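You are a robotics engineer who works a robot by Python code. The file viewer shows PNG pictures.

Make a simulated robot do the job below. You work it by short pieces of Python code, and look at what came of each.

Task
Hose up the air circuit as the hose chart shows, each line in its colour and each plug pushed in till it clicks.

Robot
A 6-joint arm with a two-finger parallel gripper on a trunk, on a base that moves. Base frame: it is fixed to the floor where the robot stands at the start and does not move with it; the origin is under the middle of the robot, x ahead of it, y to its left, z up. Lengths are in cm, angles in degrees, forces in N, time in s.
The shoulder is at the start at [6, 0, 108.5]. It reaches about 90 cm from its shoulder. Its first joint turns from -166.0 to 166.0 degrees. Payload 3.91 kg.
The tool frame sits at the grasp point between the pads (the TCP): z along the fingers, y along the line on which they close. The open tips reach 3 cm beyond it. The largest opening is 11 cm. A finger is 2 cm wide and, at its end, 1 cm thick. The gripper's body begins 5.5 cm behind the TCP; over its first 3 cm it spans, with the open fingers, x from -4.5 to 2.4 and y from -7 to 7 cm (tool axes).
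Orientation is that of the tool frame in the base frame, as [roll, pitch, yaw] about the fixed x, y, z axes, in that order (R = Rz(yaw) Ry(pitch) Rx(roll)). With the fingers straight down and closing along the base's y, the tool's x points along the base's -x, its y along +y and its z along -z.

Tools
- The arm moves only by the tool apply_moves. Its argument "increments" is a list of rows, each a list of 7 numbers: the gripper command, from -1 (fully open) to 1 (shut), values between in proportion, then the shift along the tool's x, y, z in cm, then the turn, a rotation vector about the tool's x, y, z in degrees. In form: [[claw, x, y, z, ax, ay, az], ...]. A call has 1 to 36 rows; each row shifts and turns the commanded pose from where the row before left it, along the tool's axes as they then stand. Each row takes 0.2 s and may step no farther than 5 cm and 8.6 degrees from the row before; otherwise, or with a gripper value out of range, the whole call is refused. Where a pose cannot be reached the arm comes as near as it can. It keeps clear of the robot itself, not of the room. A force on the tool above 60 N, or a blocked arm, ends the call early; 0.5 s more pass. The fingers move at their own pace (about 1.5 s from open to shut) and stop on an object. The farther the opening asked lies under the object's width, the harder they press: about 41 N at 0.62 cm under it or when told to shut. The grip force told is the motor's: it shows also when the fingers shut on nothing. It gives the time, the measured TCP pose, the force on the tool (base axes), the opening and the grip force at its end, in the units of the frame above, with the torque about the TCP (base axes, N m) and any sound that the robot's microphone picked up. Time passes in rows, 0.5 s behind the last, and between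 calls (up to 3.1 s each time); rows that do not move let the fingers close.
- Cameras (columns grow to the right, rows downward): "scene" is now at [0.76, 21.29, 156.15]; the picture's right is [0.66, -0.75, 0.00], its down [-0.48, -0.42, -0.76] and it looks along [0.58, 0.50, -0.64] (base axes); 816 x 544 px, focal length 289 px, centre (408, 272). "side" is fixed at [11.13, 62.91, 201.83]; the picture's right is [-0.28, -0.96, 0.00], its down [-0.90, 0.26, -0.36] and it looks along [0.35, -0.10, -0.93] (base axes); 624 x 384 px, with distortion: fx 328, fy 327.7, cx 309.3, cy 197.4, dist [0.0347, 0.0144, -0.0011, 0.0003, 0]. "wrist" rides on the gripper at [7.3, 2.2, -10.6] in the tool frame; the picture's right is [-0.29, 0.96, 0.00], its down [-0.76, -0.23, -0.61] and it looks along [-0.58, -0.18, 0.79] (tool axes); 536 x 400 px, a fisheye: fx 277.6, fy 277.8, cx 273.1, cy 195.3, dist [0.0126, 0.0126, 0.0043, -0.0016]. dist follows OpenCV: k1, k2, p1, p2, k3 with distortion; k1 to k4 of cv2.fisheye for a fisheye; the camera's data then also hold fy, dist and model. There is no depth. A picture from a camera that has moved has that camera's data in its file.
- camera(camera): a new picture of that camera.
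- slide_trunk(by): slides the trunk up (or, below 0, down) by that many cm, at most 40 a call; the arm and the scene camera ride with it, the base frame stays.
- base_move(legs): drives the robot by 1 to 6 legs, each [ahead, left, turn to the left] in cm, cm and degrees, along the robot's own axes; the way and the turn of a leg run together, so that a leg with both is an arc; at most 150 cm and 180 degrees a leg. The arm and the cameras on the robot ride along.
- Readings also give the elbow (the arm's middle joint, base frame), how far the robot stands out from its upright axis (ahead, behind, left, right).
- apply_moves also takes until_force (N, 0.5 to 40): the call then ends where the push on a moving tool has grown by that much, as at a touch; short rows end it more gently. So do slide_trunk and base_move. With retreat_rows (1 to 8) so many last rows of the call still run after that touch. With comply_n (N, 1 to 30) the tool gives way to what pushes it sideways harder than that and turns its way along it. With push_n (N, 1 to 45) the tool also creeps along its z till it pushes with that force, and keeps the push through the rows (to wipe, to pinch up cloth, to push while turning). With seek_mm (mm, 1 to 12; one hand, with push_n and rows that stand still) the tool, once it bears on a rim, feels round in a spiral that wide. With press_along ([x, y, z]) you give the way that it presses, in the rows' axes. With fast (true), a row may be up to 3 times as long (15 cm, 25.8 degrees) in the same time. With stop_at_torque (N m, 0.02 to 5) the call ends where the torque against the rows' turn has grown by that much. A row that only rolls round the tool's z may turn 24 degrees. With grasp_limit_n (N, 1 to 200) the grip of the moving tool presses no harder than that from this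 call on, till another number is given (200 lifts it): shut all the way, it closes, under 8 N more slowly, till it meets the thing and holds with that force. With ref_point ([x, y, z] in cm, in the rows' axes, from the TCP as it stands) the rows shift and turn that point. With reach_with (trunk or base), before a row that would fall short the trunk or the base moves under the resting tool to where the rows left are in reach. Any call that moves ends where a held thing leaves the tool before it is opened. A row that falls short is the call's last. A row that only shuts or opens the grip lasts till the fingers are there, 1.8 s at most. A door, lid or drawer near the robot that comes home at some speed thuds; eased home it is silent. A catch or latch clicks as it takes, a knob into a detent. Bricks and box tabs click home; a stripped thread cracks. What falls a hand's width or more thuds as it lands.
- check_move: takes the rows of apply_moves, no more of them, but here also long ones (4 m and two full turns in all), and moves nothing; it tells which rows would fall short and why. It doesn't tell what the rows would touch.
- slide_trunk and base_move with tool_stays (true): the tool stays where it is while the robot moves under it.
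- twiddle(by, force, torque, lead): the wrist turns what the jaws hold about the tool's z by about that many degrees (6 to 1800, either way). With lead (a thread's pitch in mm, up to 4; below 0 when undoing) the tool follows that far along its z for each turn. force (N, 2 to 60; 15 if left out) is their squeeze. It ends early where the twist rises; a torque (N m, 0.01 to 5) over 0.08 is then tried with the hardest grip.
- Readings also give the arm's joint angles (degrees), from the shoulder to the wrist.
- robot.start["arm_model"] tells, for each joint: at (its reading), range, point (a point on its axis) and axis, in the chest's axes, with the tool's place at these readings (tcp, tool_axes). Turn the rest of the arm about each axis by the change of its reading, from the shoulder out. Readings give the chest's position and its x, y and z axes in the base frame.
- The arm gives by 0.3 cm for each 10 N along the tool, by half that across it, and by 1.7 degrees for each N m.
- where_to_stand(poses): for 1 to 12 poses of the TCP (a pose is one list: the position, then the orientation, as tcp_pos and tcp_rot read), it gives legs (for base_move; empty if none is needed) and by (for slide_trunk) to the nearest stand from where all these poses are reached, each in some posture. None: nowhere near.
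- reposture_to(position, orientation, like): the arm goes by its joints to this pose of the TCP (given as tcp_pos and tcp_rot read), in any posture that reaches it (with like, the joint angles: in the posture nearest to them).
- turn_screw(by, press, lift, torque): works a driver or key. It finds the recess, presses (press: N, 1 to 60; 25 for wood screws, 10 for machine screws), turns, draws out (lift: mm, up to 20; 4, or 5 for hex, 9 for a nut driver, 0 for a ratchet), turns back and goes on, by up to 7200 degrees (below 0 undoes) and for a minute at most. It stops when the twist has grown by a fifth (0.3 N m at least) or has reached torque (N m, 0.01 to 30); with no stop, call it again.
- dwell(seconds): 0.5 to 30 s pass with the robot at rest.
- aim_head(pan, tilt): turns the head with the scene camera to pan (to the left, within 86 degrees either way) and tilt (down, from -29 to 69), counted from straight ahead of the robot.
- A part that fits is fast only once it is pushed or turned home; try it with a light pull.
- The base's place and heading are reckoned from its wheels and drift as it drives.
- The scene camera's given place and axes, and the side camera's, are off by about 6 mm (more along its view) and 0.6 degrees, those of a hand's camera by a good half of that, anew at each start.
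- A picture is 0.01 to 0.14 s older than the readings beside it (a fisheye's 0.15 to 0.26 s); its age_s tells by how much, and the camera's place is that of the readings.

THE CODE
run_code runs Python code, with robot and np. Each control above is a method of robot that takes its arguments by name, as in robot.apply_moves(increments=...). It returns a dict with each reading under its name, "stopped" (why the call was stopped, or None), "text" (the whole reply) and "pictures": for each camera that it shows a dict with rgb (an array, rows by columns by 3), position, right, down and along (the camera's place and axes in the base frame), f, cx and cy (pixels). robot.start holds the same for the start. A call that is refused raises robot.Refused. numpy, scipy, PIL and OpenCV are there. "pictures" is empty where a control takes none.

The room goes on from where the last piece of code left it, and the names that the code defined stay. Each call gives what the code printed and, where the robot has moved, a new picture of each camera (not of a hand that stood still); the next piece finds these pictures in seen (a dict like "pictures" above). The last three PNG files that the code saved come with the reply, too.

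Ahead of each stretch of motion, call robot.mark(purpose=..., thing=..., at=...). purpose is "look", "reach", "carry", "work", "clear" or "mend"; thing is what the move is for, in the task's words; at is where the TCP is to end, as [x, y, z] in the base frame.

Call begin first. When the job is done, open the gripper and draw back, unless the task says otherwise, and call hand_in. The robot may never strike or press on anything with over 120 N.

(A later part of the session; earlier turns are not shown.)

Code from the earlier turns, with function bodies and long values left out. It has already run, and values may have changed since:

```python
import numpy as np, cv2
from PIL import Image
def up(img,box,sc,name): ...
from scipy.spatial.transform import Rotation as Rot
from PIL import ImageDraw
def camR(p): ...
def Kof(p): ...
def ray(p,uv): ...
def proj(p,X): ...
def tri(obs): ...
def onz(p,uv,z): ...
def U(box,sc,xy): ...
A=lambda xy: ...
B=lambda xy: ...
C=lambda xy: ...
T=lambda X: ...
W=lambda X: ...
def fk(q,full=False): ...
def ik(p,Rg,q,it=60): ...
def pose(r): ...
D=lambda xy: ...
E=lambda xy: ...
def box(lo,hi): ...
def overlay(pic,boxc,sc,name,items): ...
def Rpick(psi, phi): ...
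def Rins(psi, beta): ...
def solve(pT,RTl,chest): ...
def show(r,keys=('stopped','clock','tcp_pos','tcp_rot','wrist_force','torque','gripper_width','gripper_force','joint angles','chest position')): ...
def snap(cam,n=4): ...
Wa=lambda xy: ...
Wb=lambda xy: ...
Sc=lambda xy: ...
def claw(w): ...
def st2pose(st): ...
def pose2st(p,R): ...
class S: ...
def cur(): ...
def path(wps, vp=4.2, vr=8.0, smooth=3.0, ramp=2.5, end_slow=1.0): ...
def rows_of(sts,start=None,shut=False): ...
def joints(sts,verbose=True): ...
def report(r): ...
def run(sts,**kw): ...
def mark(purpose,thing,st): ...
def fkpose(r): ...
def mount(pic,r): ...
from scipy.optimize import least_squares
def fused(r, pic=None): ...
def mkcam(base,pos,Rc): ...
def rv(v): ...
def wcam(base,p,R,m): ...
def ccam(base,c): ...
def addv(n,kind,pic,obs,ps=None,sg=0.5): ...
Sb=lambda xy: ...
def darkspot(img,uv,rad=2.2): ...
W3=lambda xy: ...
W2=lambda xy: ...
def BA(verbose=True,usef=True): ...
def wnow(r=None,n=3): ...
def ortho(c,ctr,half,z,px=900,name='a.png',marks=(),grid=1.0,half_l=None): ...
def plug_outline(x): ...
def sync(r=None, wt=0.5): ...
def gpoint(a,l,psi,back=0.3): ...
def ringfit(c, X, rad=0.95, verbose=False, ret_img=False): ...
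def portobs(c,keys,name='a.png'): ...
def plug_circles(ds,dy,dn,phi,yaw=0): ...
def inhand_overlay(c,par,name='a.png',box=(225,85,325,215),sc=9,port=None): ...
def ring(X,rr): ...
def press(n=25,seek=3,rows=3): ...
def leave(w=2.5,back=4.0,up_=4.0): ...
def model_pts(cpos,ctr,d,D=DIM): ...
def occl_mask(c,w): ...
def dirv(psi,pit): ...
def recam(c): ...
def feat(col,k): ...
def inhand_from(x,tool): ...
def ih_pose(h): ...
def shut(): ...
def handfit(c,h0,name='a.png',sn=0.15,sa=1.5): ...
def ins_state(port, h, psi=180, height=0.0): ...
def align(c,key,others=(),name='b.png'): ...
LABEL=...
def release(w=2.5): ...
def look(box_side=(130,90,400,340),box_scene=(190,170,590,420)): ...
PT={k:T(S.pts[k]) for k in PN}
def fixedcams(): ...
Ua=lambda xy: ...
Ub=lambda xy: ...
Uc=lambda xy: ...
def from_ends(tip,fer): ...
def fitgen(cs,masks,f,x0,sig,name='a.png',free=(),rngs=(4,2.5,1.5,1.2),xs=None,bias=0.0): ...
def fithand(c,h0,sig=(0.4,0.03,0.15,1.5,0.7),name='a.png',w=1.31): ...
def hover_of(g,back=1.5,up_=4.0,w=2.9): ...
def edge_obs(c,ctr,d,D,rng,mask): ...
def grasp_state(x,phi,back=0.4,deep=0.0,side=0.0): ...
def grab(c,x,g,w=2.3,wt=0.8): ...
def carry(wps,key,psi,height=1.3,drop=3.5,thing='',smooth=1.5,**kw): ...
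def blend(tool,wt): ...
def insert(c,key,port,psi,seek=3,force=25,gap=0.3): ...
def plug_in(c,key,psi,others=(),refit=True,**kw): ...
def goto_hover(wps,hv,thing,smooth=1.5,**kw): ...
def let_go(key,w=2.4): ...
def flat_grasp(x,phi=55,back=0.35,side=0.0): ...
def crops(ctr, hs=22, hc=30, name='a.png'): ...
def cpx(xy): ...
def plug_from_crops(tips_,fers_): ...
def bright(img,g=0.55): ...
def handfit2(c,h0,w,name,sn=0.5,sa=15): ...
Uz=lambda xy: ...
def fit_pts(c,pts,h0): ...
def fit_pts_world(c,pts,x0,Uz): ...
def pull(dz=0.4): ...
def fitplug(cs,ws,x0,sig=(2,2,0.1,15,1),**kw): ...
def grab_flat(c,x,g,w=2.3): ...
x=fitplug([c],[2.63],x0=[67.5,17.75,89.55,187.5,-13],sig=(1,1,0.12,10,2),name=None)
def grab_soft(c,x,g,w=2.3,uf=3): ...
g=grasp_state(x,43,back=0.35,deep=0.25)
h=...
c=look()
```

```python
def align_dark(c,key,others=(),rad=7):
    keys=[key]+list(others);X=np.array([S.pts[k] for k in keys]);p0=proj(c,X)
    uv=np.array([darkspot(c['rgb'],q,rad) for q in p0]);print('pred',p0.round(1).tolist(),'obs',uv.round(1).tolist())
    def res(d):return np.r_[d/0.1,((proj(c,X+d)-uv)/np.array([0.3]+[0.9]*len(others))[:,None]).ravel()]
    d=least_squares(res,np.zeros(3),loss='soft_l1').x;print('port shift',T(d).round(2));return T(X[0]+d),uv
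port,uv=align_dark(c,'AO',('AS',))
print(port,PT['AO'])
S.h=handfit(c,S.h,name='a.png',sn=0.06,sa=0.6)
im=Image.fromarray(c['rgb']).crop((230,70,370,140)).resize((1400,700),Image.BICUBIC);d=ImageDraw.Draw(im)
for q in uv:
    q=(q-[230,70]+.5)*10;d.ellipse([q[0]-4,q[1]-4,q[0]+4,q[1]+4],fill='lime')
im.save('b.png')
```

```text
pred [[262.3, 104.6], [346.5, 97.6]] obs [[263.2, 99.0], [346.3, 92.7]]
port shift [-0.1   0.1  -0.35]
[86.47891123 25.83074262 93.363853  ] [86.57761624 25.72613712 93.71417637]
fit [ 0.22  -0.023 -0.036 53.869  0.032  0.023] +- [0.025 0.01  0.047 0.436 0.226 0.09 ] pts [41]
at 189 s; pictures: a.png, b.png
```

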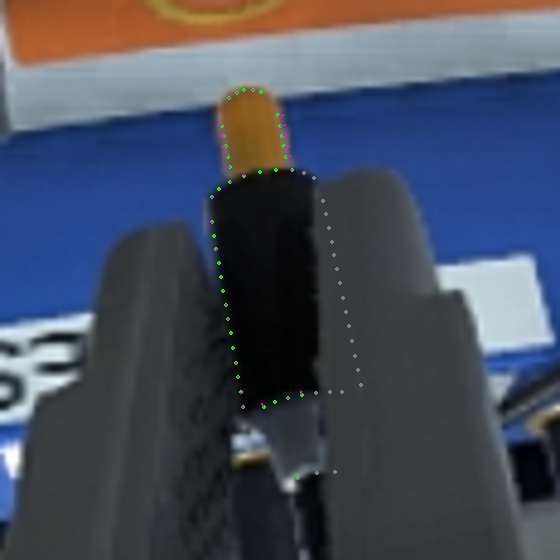

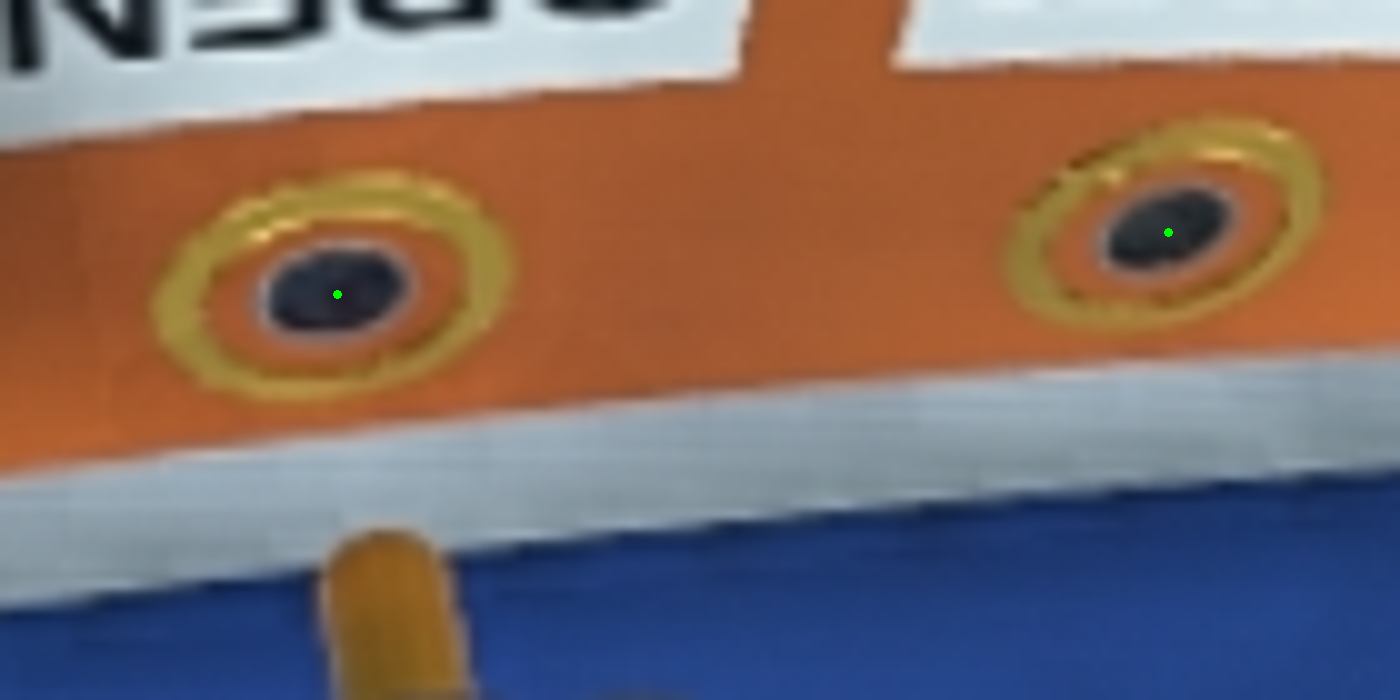

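```python
obs=portobs(c,['BS','BO','DOWN','5','6','7'],name='a.png')
for k in obs:print(k,(obs[k]-proj(c,S.pts[k])[0]).round(1))
for k in ['BS','BO']:print(k,(darkspot(c['rgb'],obs[k],6)-proj(c,S.pts[k])[0]).round(1))
print({k:np.round(v,2).tolist() for k,v in PT.items()})
```

```text
BS [ 93.6 129.3] [-0.59  0.47] 50.5 0.93
BO [ 31.8 146.2] [-0.61  0.68] 39.6 0.93
DOWN [465.2  93.2] [-0.54 -0.62] 27.8 0.94
5 [208.1 212.5] [-0.64  0.95] 2.9 1.14
6 [167.2 215.7] [-1.73  0.5 ] 17.6 0.95
7 [136.3 220.6] [-1.57  0.67] 11.4 0.94
BS [ 1.8 -5.9]
BO [ 1.5 -5.6]
DOWN [-1.2 -4. ]
5 [ 7.6 -2.6]
6 [-0.3 -4.2]
7 [-0.1 -3.8]
BS [ 1.2 -6.3]
BO [ 1.5 -5.6]
{'OUT': [101.3, 54.74, 95.13], 'P': [101.46, 38.0, 96.12], '1': [101.5, 34.2, 96.13], '2': [101.54, 30.39, 96.13], '3': [101.57, 26.58, 96.13], '4': [101.61, 22.78, 96.13], '5': [101.64, 18.97, 96.12], '6': [101.68, 15.17, 96.12], '7': [101.71, 11.36, 96.12], 'IN': [101.85, -3.1, 95.12], 'VAC': [101.9, -9.48, 95.12], 'UP': [86.26, 58.61, 93.74], 'DOWN': [86.4, 42.54, 93.75], 'AS': [86.52, 31.33, 93.71], 'AO': [86.58, 25.73, 93.71], 'BS': [86.68, 14.34, 93.73], 'BO': [86.74, 8.74, 93.73], 'CUPS': [86.84, -5.21, 93.64]}
at 189 s; pictures: a.png
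```

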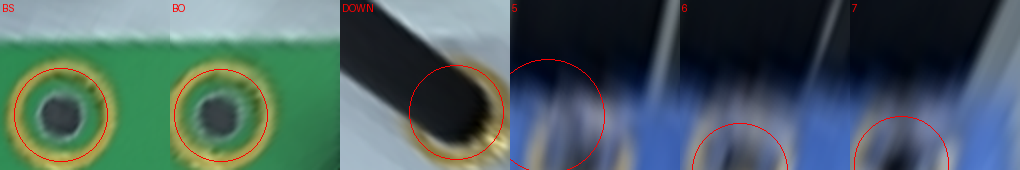

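```python
up(c['rgb'],(0,180,240,250),6,'a.png')
def resect(c,obs,st=0.25,sr=0.35):
    # obs: key -> (uv, sigma px); returns the correction that maps known points into the frame the hand believes in
    ks=list(obs);X=np.array([S.pts[k] for k in ks]);uv=np.array([obs[k][0] for k in ks],float);sg=np.array([obs[k][1] for k in ks])[:,None]
    p0=c['tool'][0];f=lambda d,X:(X-p0)@Rot.from_rotvec(np.radians(d[3:])).as_matrix().T+p0+d[:3]
    res=lambda d:np.r_[d[:3]/st,d[3:]/sr,((proj(c,f(d,X))-uv)/sg).ravel()]
    sol=least_squares(res,np.zeros(6),loss='soft_l1',f_scale=2);d=sol.x;sd=np.sqrt(np.diag(np.linalg.inv(sol.jac.T@sol.jac)))
    print('d',T(d[:3]).round(2),T(d[3:]).round(2),'sd',sd.round(2));print({k:e.round(1).tolist() for k,e in zip(ks,proj(c,f(d,X))-uv)})
    return lambda k:T(f(d,S.pts[k][None])[0])
ob={'AO':((263.2,98.6),0.3),'AS':((346.2,92.3),0.5),'BS':(darkspot(c['rgb'],obs['BS'],6),0.5),'BO':(darkspot(c['rgb'],obs['BO'],5),0.5),'6':(obs['6'],0.7),'7':(obs['7'],0.7),'DOWN':(obs['DOWN'],1.5)}
F=resect(c,ob);print(F('AO'),F('AO')-PT['AO'])
```

```text
d [-0.05  0.12 -0.42] [-0.    0.05 -0.15] sd [0.03 0.04 0.03 0.18 0.18 0.16]
{'AO': [-0.1, 0.1], 'AS': [0.2, 0.0], 'BS': [0.3, -0.0], 'BO': [-0.4, -0.1], '6': [0.4, 0.2], '7': [0.2, -0.2], 'DOWN': [-0.0, -0.1]}
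[86.52303907 25.83692827 93.29633975] [-0.05457717  0.11079115 -0.41783662]
at 189 s; pictures: a.png
```

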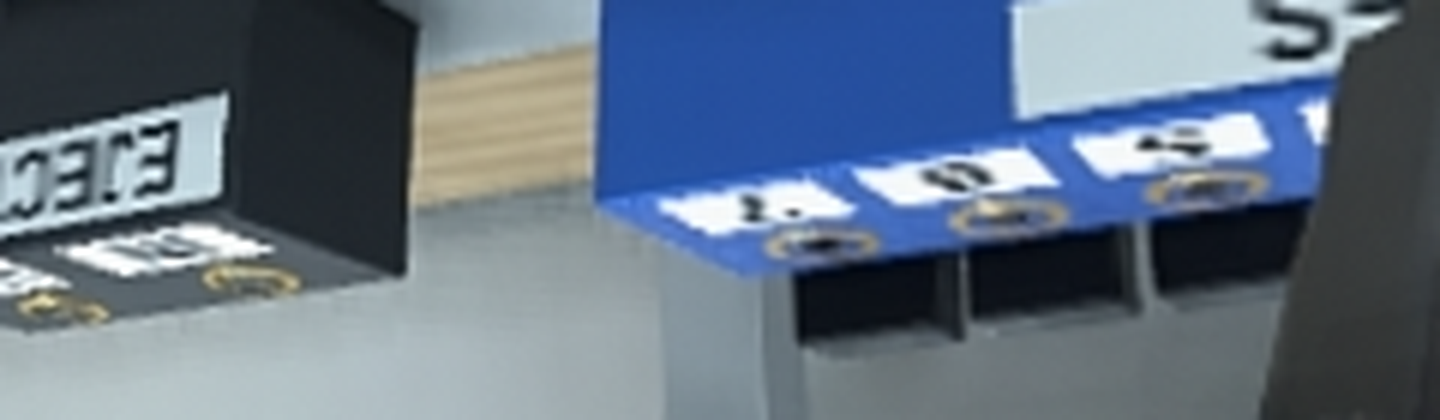

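```python
def plug_at(c,key,port,psi,force=20):
    r=insert(c,key,port,psi,force=force)
    S.cin=wnow();up(S.cin['rgb'],(200,70,350,220),4.5,'e.png')
    if not r.get('heard'):print('NO CLICK');return False
    mark('work','light pull on plug in '+LABEL[key],cur());r=pull()
    return r['wrist_force'][2]<-2.5
print(plug_at(c,'AO',F('AO'),198))
c=look()
```

```text
corr [-0.18  0.04 -1.45  0.21  0.46]
t 190.3 stop None | meas [ 86.68  25.9   96.7  198.03 -36.  ] d [ 0.2   0.06 -0.    0.03  0.13] | F [-0.7 -0.6  1. ] Tq [-0.04  0.01 -0.06] w 1.32 40.9 | q [2.8, 39.1, 0.0, 90.2, 35.6, 19.6, -49.8] chest z 108.51
   + joints allow a turn about the tool's z of [220.0, -120.0]
t 194.8 stop stopped in row 3: it sank and bears again, or is held from two sides; the commanded pose is now the measured one | meas [ 86.39  25.78  95.34 198.67 -39.  ] d [-0.09 -0.07 -1.36  0.67 -2.87] | F [-1.7  0.   1.6] Tq [-0.04  0.03  0.  ] w 1.32 40.9 | q [3.7, 40.5, 0.0, 92.6, 54.4, 16.6, -69.4] chest z 108.47
   + mean force [-1.22, -1.64, 7.25]
   + joints allow a turn about the tool's z of [240.0, -100.0]
   + the tool went since the first touch [-0.05, -0.16, -0.72]
   + heard snap
   + stopped in row 3 it sank and bears again, or is held from two sides; the commanded pose is now the measured one
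depth 1.06 lateral [-0.09 -0.07] heard snap
t 195.5 stop None | meas [ 86.39  25.8   95.35 198.77 -38.7 ] d [ 0.    0.03 -0.39  0.1   0.3 ] | F [ 0.3  0.6 -8. ] Tq [-0.    0.17  0.08] w 1.32 40.7 | q [3.4, 40.4, 0.0, 92.6, 52.4, 16.2, -67.7] chest z 108.49
   + joints allow a turn about the tool's z of [240.0, -100.0]
PULL rose 0.01 Fz -8.0
True
at 196 s; pictures: scene, wrist, side, a.png, b.png, c.png
```

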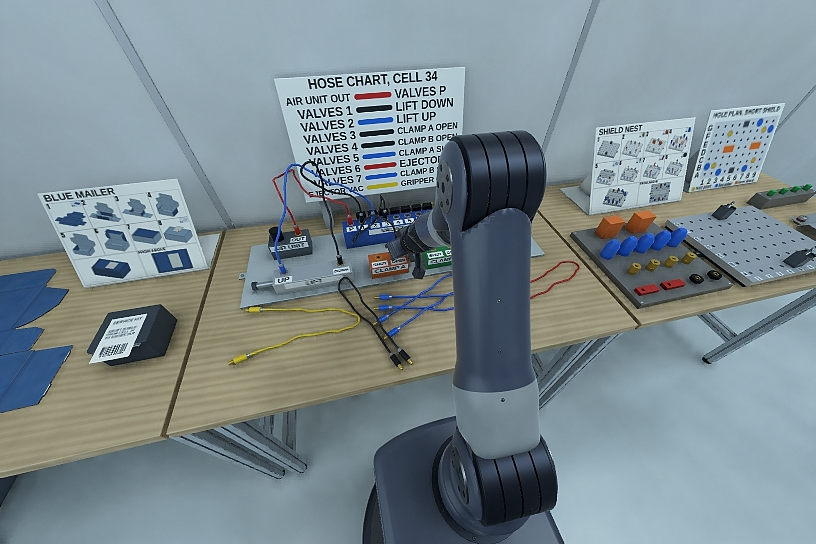

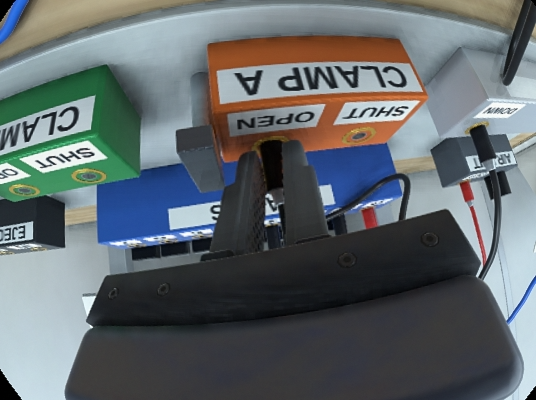

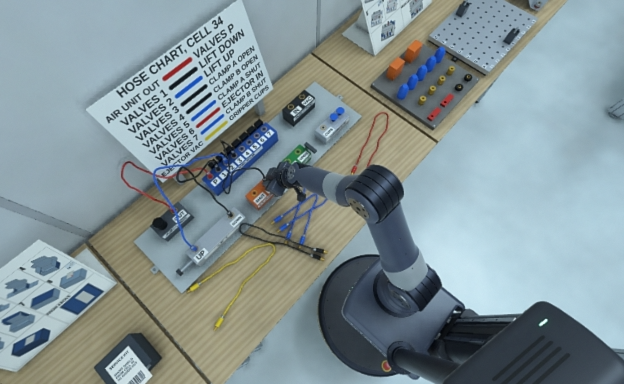

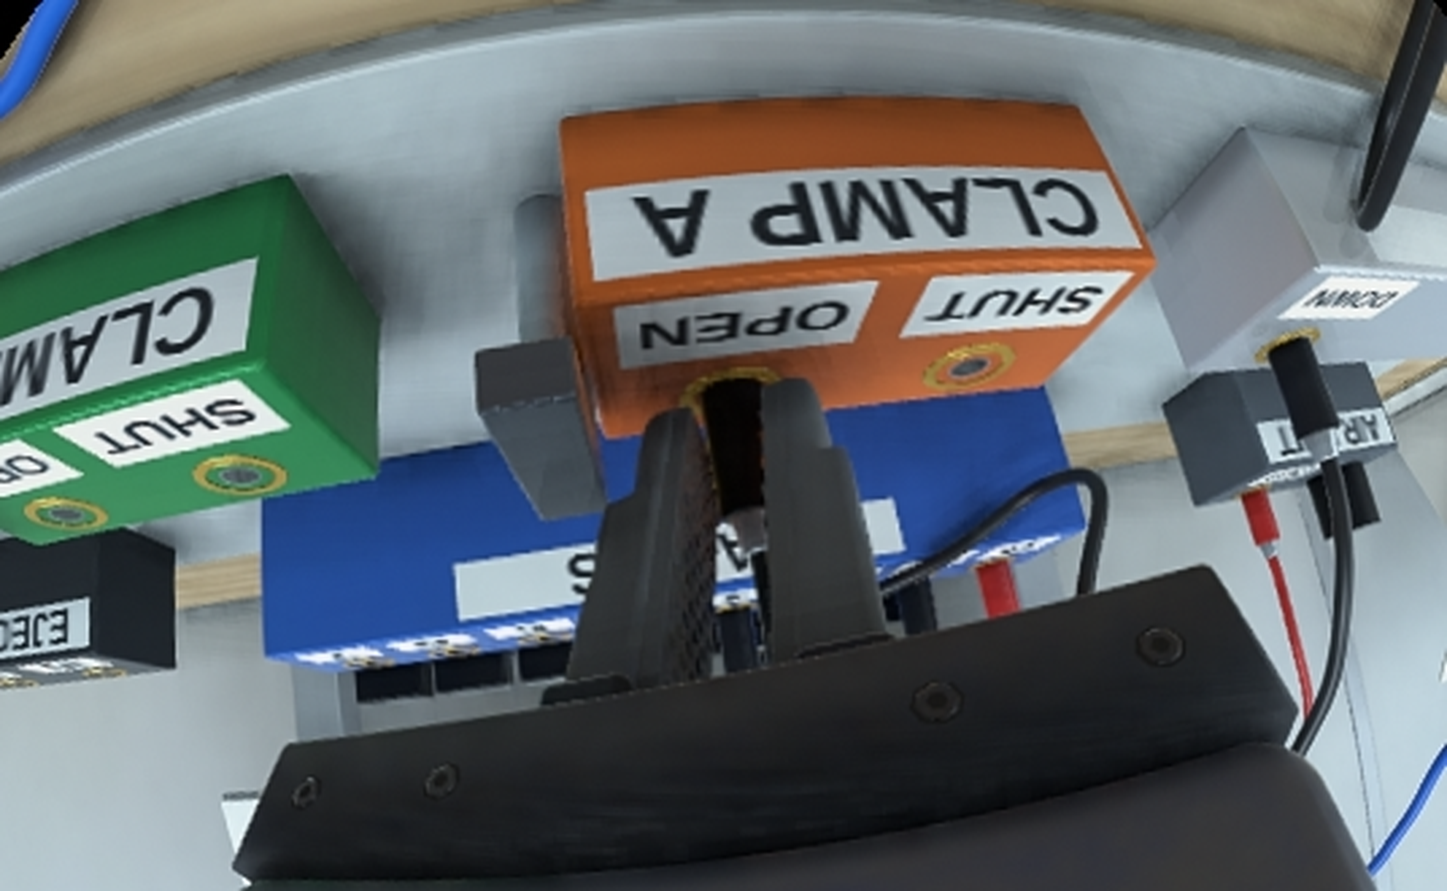

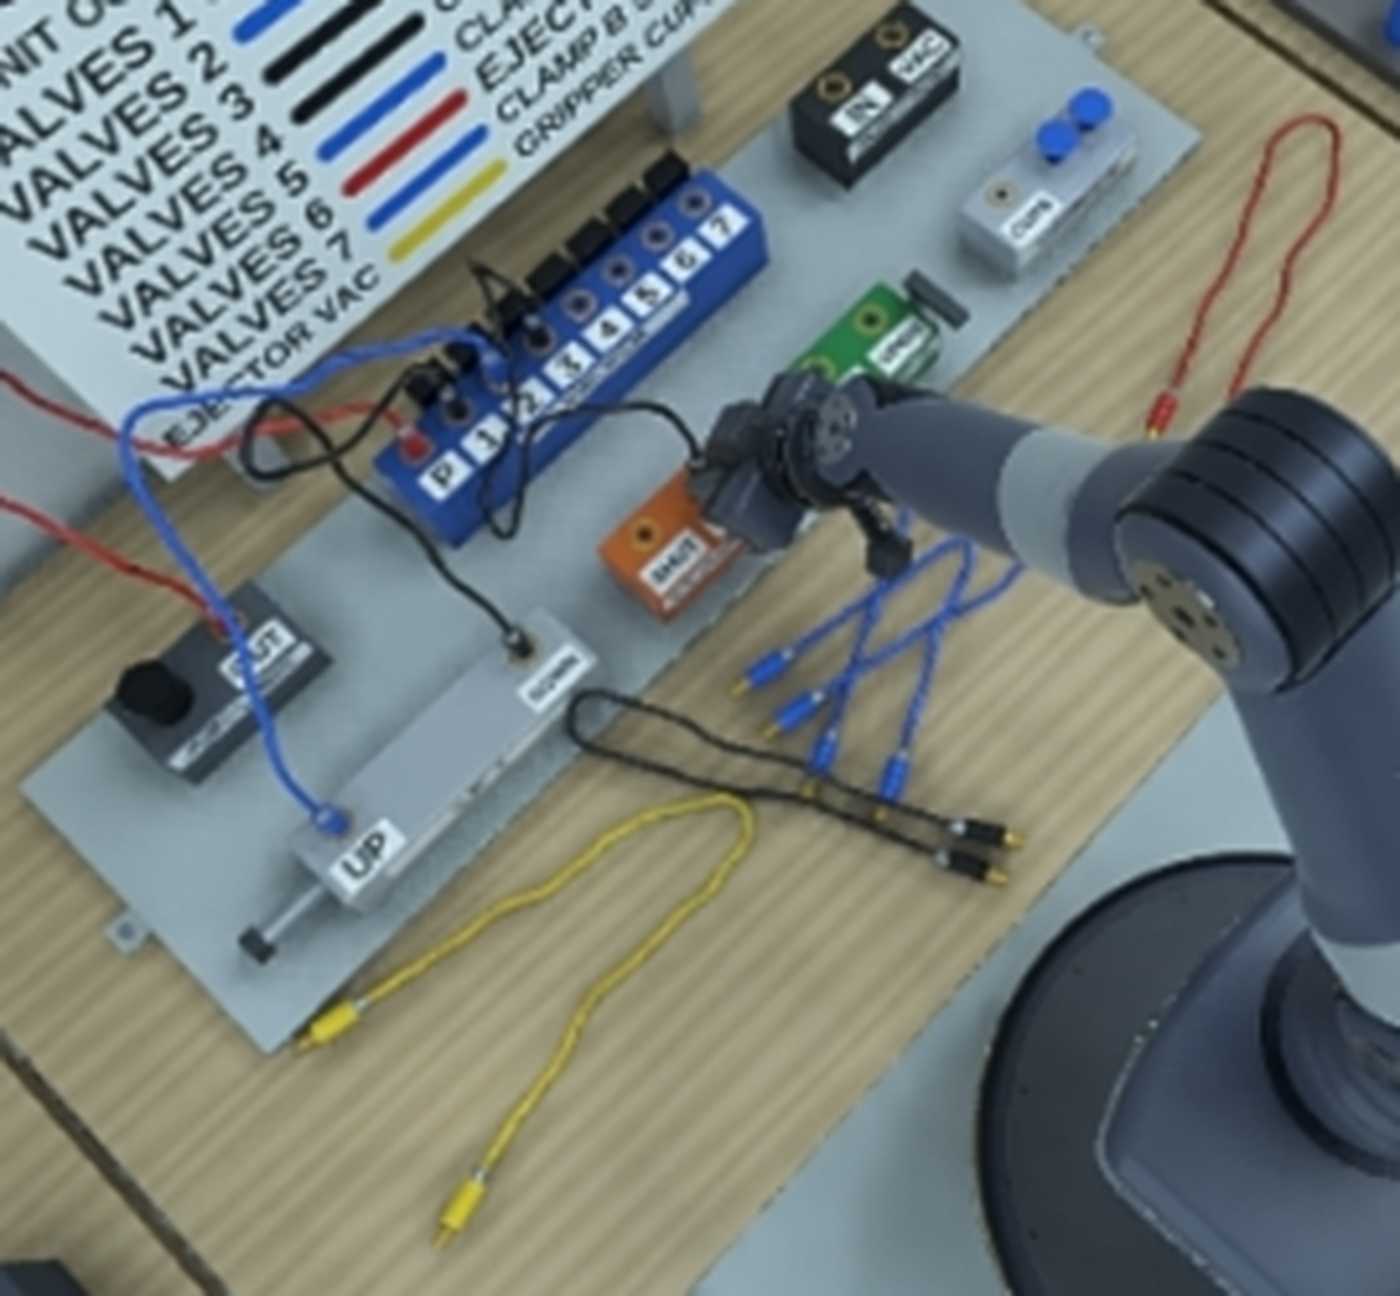

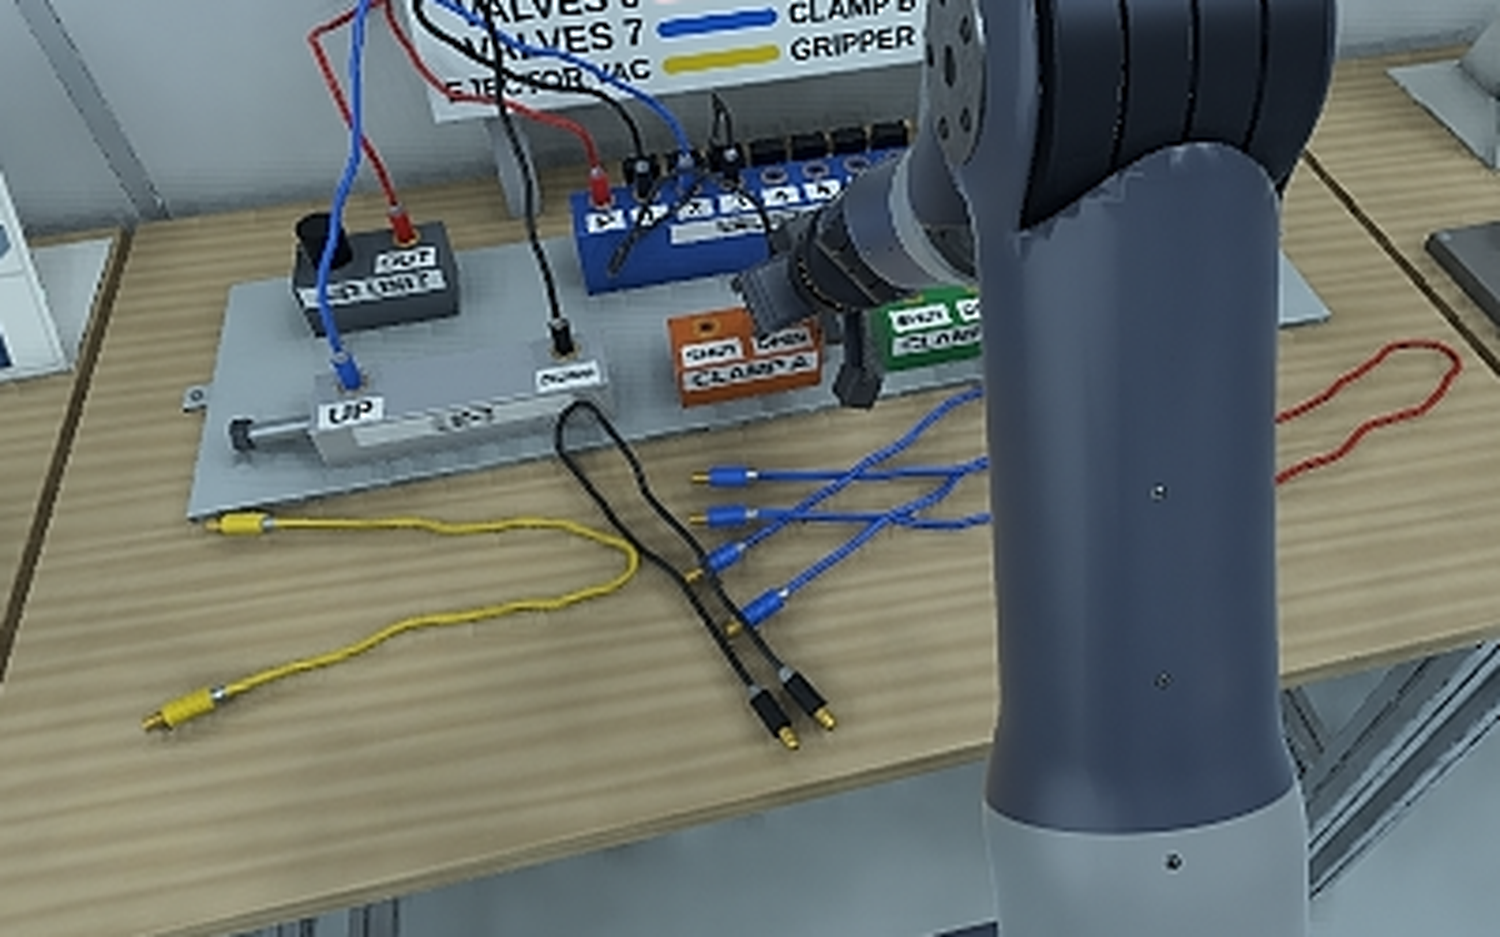

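```python
pull.__defaults__=(0.32,)
let_go('AO',2.3)
S.col='red'
x0=[67.8,-2.4,88.8,108,0]
g=flat_grasp(x0,52);hv=hover_of(g,2.0,4.0,w=2.6)
wps=[leave(2.3,4,3),[76,18,104,185,-8,2.6],[70,3,101,140,32,2.6]]
Q=joints(path(wps+[hv],smooth=1.5))
assert np.abs(Q[:,4]).max()<113
r=goto_hover(wps,hv,'red hose plug')
c=look()
x=fitplug([c],[2.63],x0=x0,sig=(2,2,0.1,15,1),name='d.png')
```

```text
t 196.9 stop None | meas [ 86.42  25.84  95.38 198.89 -38.6 ] d [ 0.02  0.06 -0.36  0.22  0.4 ] | F [-0.4  0.5  0. ] Tq [-0.02 -0.02 -0.01] w 2.34 0.0 | q [3.5, 40.4, 0.0, 92.4, 51.7, 16.6, -67.1] chest z 108.51
   + mean force [-0.32, 0.56, -0.78]
   + joints allow a turn about the tool's z of [240.0, -100.0]
n 20 qend [ 46.  71.  42.  24. 114.  28.] min [  4.  27.  42.  -0.  17. -68.] max [ 46.  71.  98.  52. 114.  28.] maxstep [ 3.  5.  4. 24. 11. 25.] err 0.01
Traceback (most recent call last):
  File "code80", line 8, in <module>
    assert np.abs(Q[:,4]).max()<113
           ^^^^^^^^^^^^^^^^^^^^^^^^
AssertionError
at 197 s; pictures: scene, wrist, side
```

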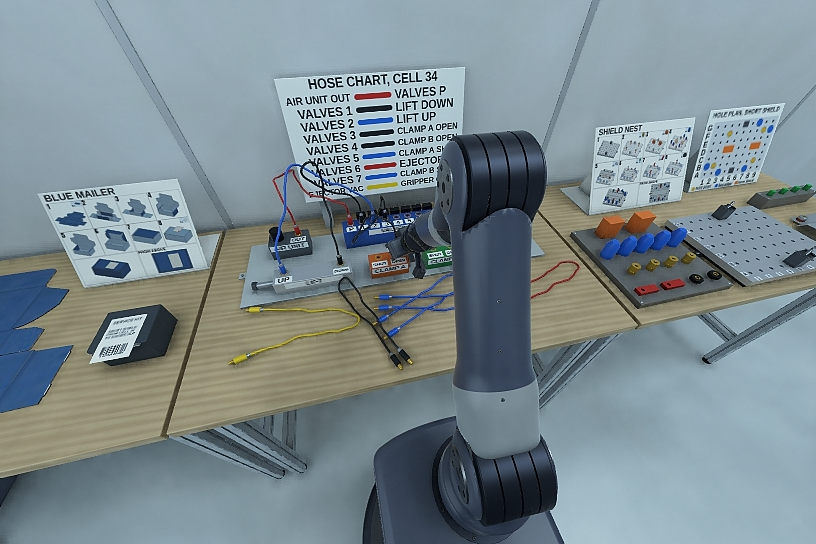

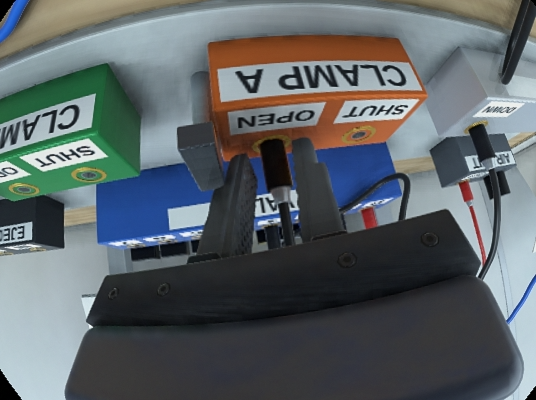

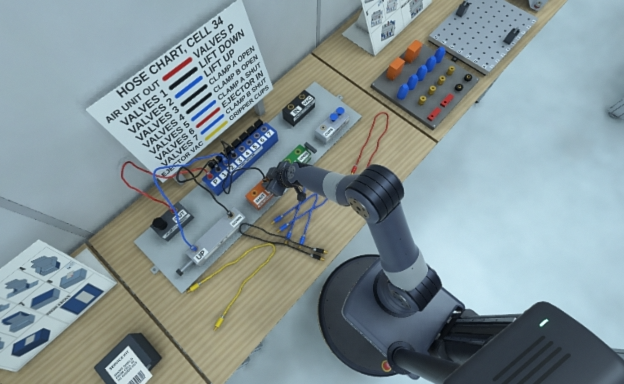

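```python
g=flat_grasp(x0,48);hv=hover_of(g,2.0,4.0,w=2.6)
lv=leave(2.3,4,3);lv[4]=-34
wps=[lv,[76,18,104,185,-8,2.6],[70,3,101,140,30,2.6]]
Q=joints(path(wps+[hv,g+[2.6]],smooth=1.5))
assert np.abs(Q[:,4]).max()<113
r=goto_hover(wps,hv,'red hose plug')
c=look()
x=fitplug([c],[2.63],x0=x0,sig=(2,2,0.1,15,1),name='d.png')
```

```text
n 20 qend [ 44.  70.  51.  22. 103.  26.] min [  4.  27.  47.  -0.  17. -67.] max [ 45.  70.  95.  52. 108.  27.] maxstep [ 4.  4.  4. 17. 10. 18.] err 0.0
n 19 qend [ 45.  68.  45.  22. 109.  27.] min [  4.  27.  45.  -0.  17. -67.] max [ 45.  68.  95.  52. 109.  27.] maxstep [ 4.  4.  4. 17. 11. 18.] err 0.01
t 201.2 stop None | meas [ 68.62  -4.66  92.71 107.73  48.2 ] d [ 0.1  -0.03  0.02 -0.27  0.2 ] | F [ 0.2  0.5 -0.5] Tq [-0.03  0.01  0.  ] w 2.48 0.1 | q [45.1, 68.5, 0.0, 44.9, 22.4, 109.5, 27.6] chest z 108.53
   + joints allow a turn about the tool's z of [140.0, -200.0]
fit [ 67.681  -2.119  88.778 108.596   0.227  -0.   ] +- [0.021 0.029 0.077 0.306 0.613 0.001] pts [62]
at 201 s; pictures: scene, wrist, side, b.png, c.png, d.png
```

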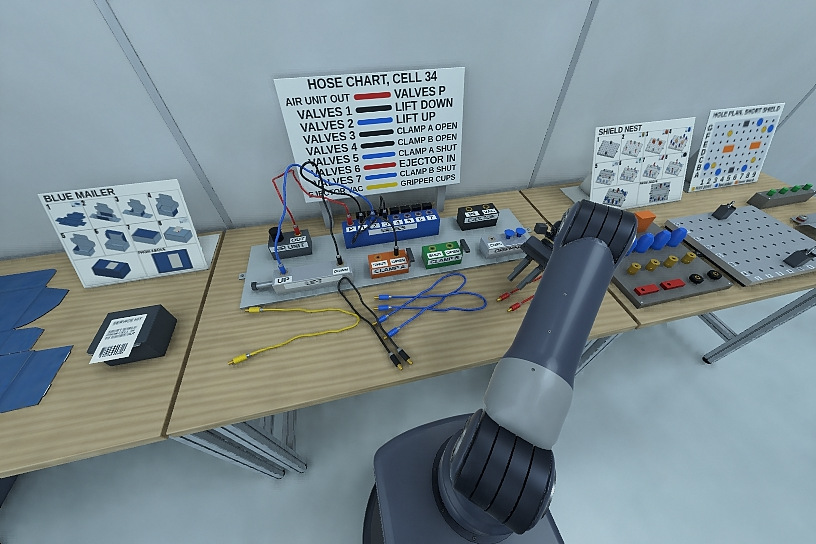

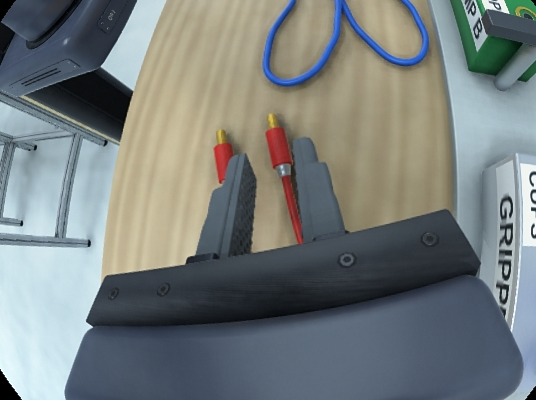

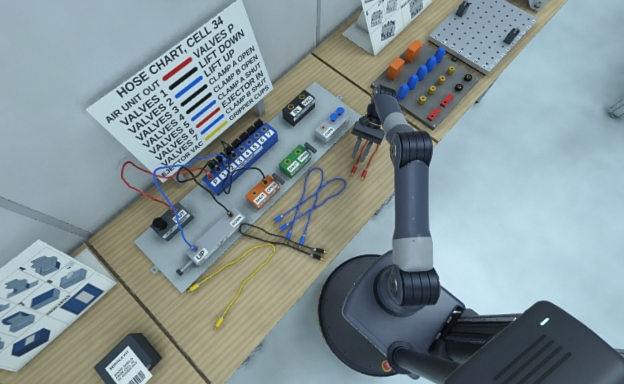

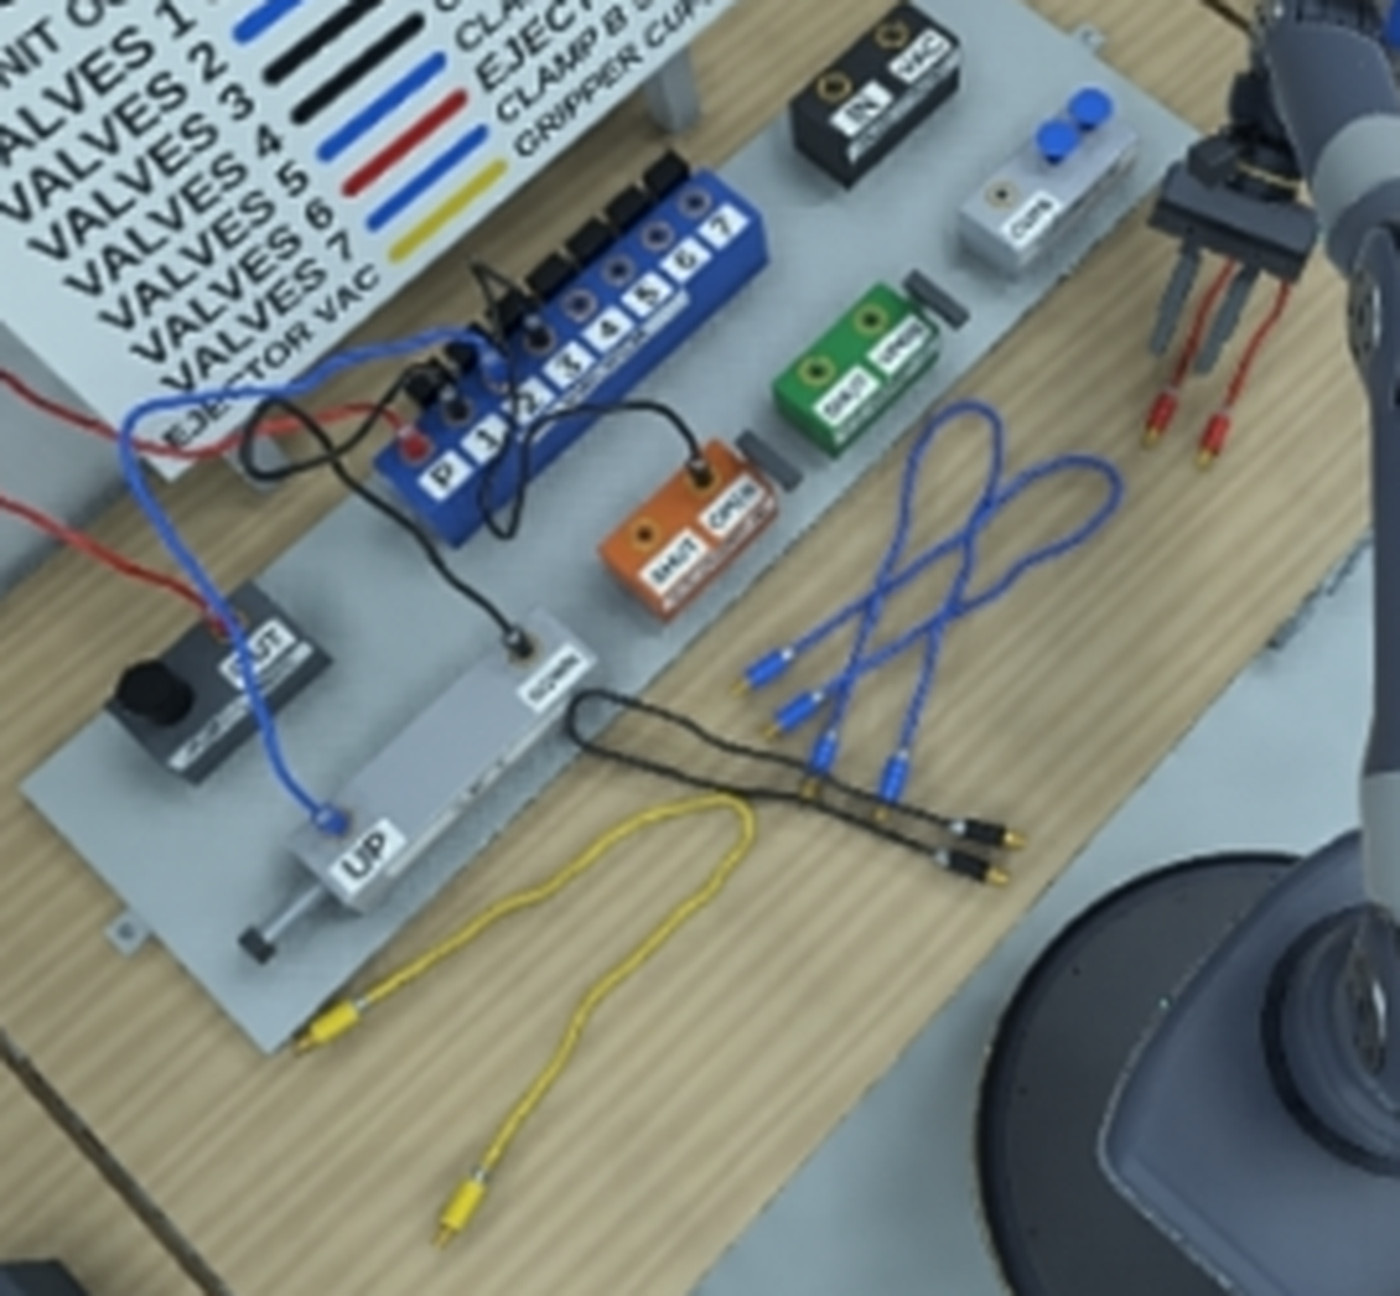

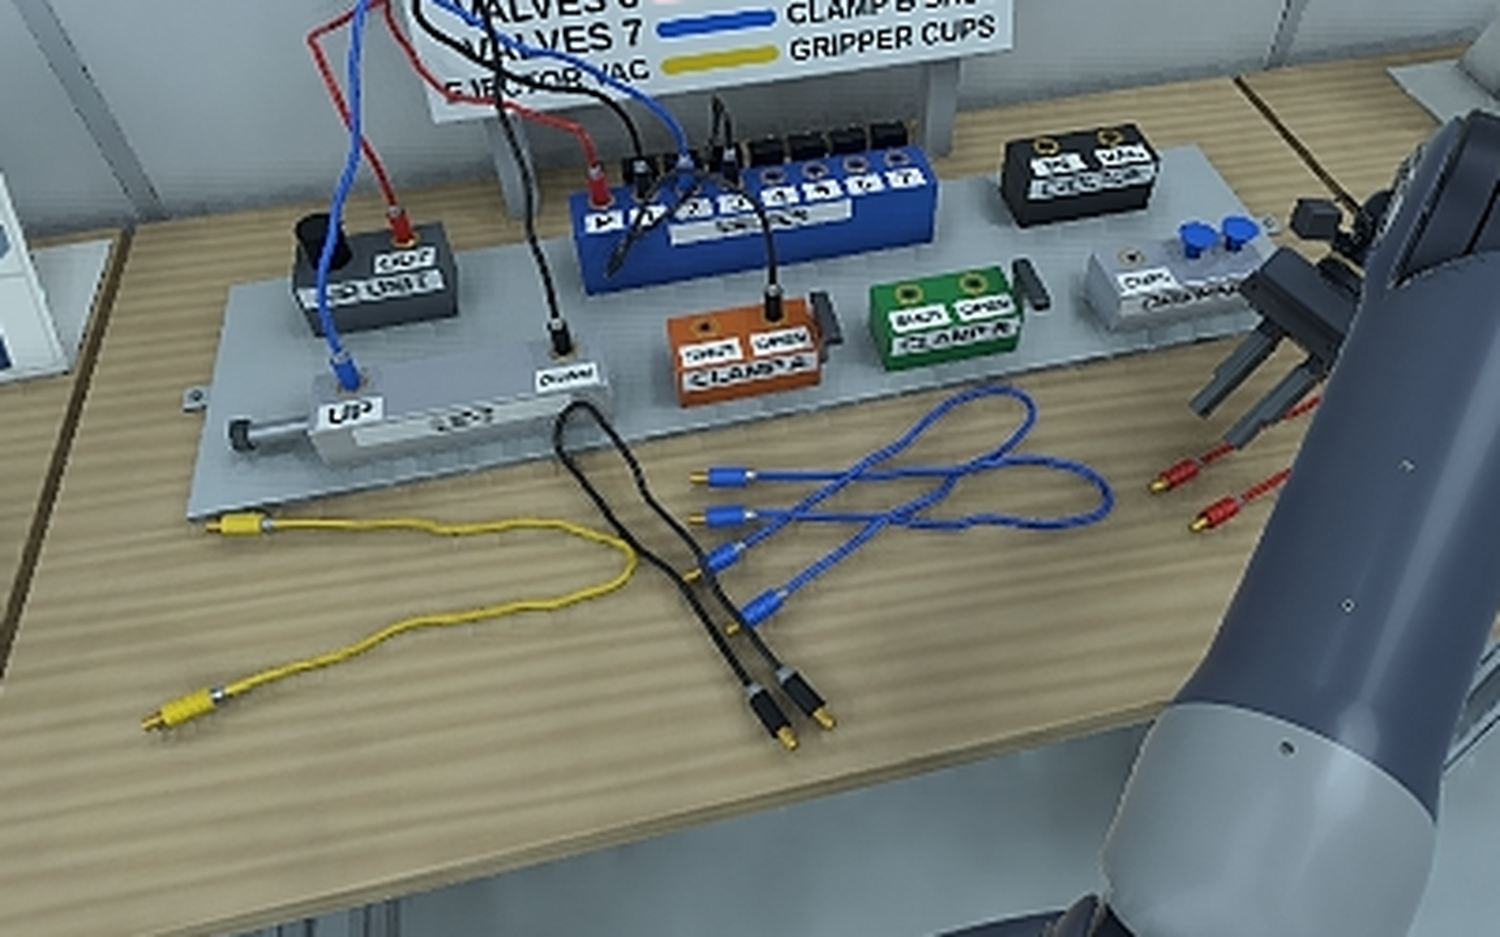

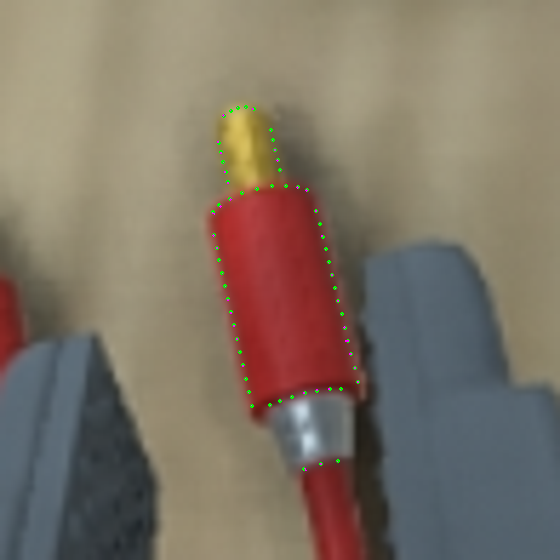

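```python
g=flat_grasp(x,52)
r=grab_flat(c,x,g,w=2.2)
c=wnow();S.h=handfit(c,S.h,name='a.png')
```

```text
t 202.4 stop None | meas [ 67.66  -2.42  89.1  108.87  51.8 ] d [-0.13  0.03 -0.04  0.28 -0.2 ] | F [ 1.1 -0.7 -0.2] Tq [ 0.   -0.01 -0.02] w 2.16 0.1 | q [44.3, 71.2, 0.0, 48.5, 23.1, 107.2, 25.4] chest z 108.53
   + joints allow a turn about the tool's z of [140.0, -190.0]
t 204.1 stop stopped in row 6: the force on the tool changed by as much as was asked; the commanded pose now lies on the row's line, as far along as the tool got | meas [ 67.75  -2.48  88.66 108.87  52.  ] d [-0.04 -0.03  0.47  0.28  0.  ] | F [-0.5  0.1  0.5] Tq [-0.03 -0.02  0.01] w 2.16 0.0 | q [44.4, 71.8, 0.0, 48.1, 23.0, 107.0, 25.3] chest z 108.53
   + joints allow a turn about the tool's z of [140.0, -190.0]
   + stopped in row 6 the force on the tool changed by as much as was asked; the commanded pose now lies on the row's line, as far along as the tool got
t 204.7 stop None | meas [ 67.78  -2.46  88.64 108.77  52.  ] d [ 0.04  0.02 -0.02 -0.1   0.  ] | F [-0.8 -1.1  1. ] Tq [-0.01  0.03 -0.01] w 1.37 40.4 | q [44.3, 72.0, 0.0, 47.8, 23.0, 107.2, 25.5] chest z 108.54
   + mean force [-0.15, -0.29, 0.74]
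   + joints allow a turn about the tool's z of [140.0, -190.0]
h geom [ 0.36  0.    0.13 51.77  0.  ]
fit [ 0.434 -0.039  0.148 51.416 -0.032 -0.008] +- [0.033 0.012 0.071 0.612 0.196 0.082] pts [42]
at 205 s; pictures: scene, wrist, side, a.png
```

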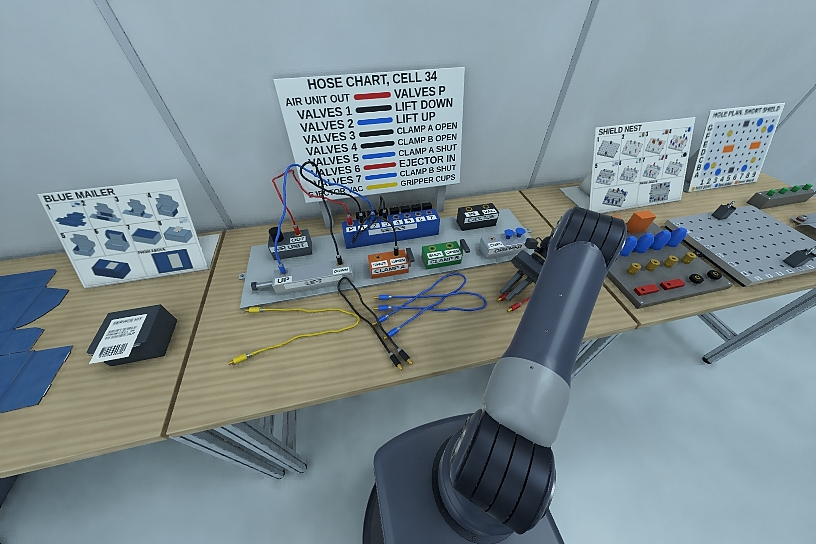

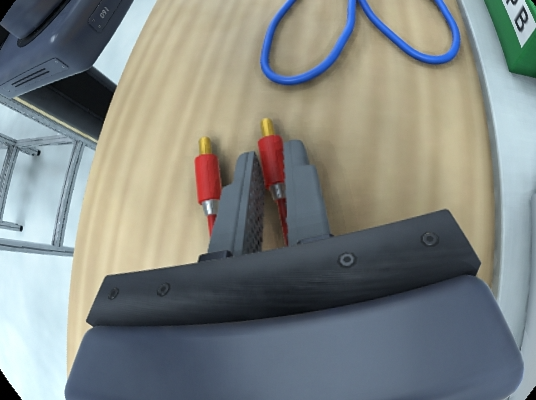

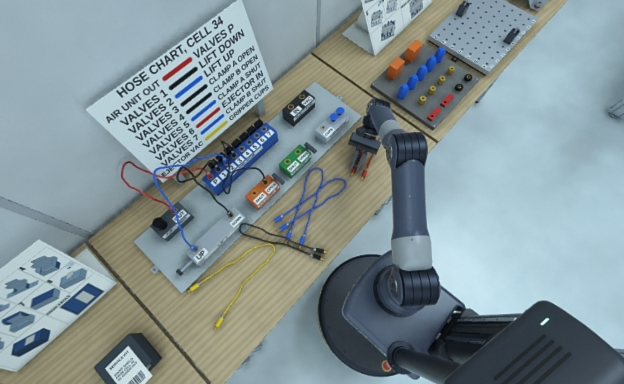

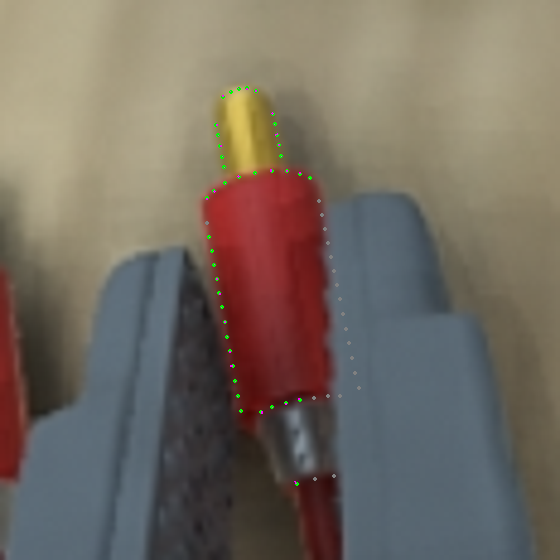

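```python
r=carry([[68,-2.5,95,112,42],[73,0,110,145,2],[88,10,112,172,-33]],'6',176,drop=3,thing='red hose plug',smooth=2.0)
c=look()
```

```text
n 20 qend [ 7. 55. 54.  2. 33. -3.] min [ 7. 30. 48. -1. 33. -6.] max [ 44.  72.  72.  23. 107.  26.] maxstep [3. 6. 6. 4. 8. 4.] err 0.01
t 209.1 stop None | meas [101.89  15.44 100.67 175.94 -38.7 ] d [ 0.06  0.25 -0.07 -0.06 -0.12] | F [ 0.1 -0.4 -0.2] Tq [0.06 0.04 0.02] w 1.37 41.0 | q [7.2, 54.6, 0.0, 54.0, 1.4, 32.6, -2.6] chest z 108.59
   + joints allow a turn about the tool's z of [170.0, -170.0]
at 209 s; pictures: scene, wrist, side, a.png, b.png, c.png
```

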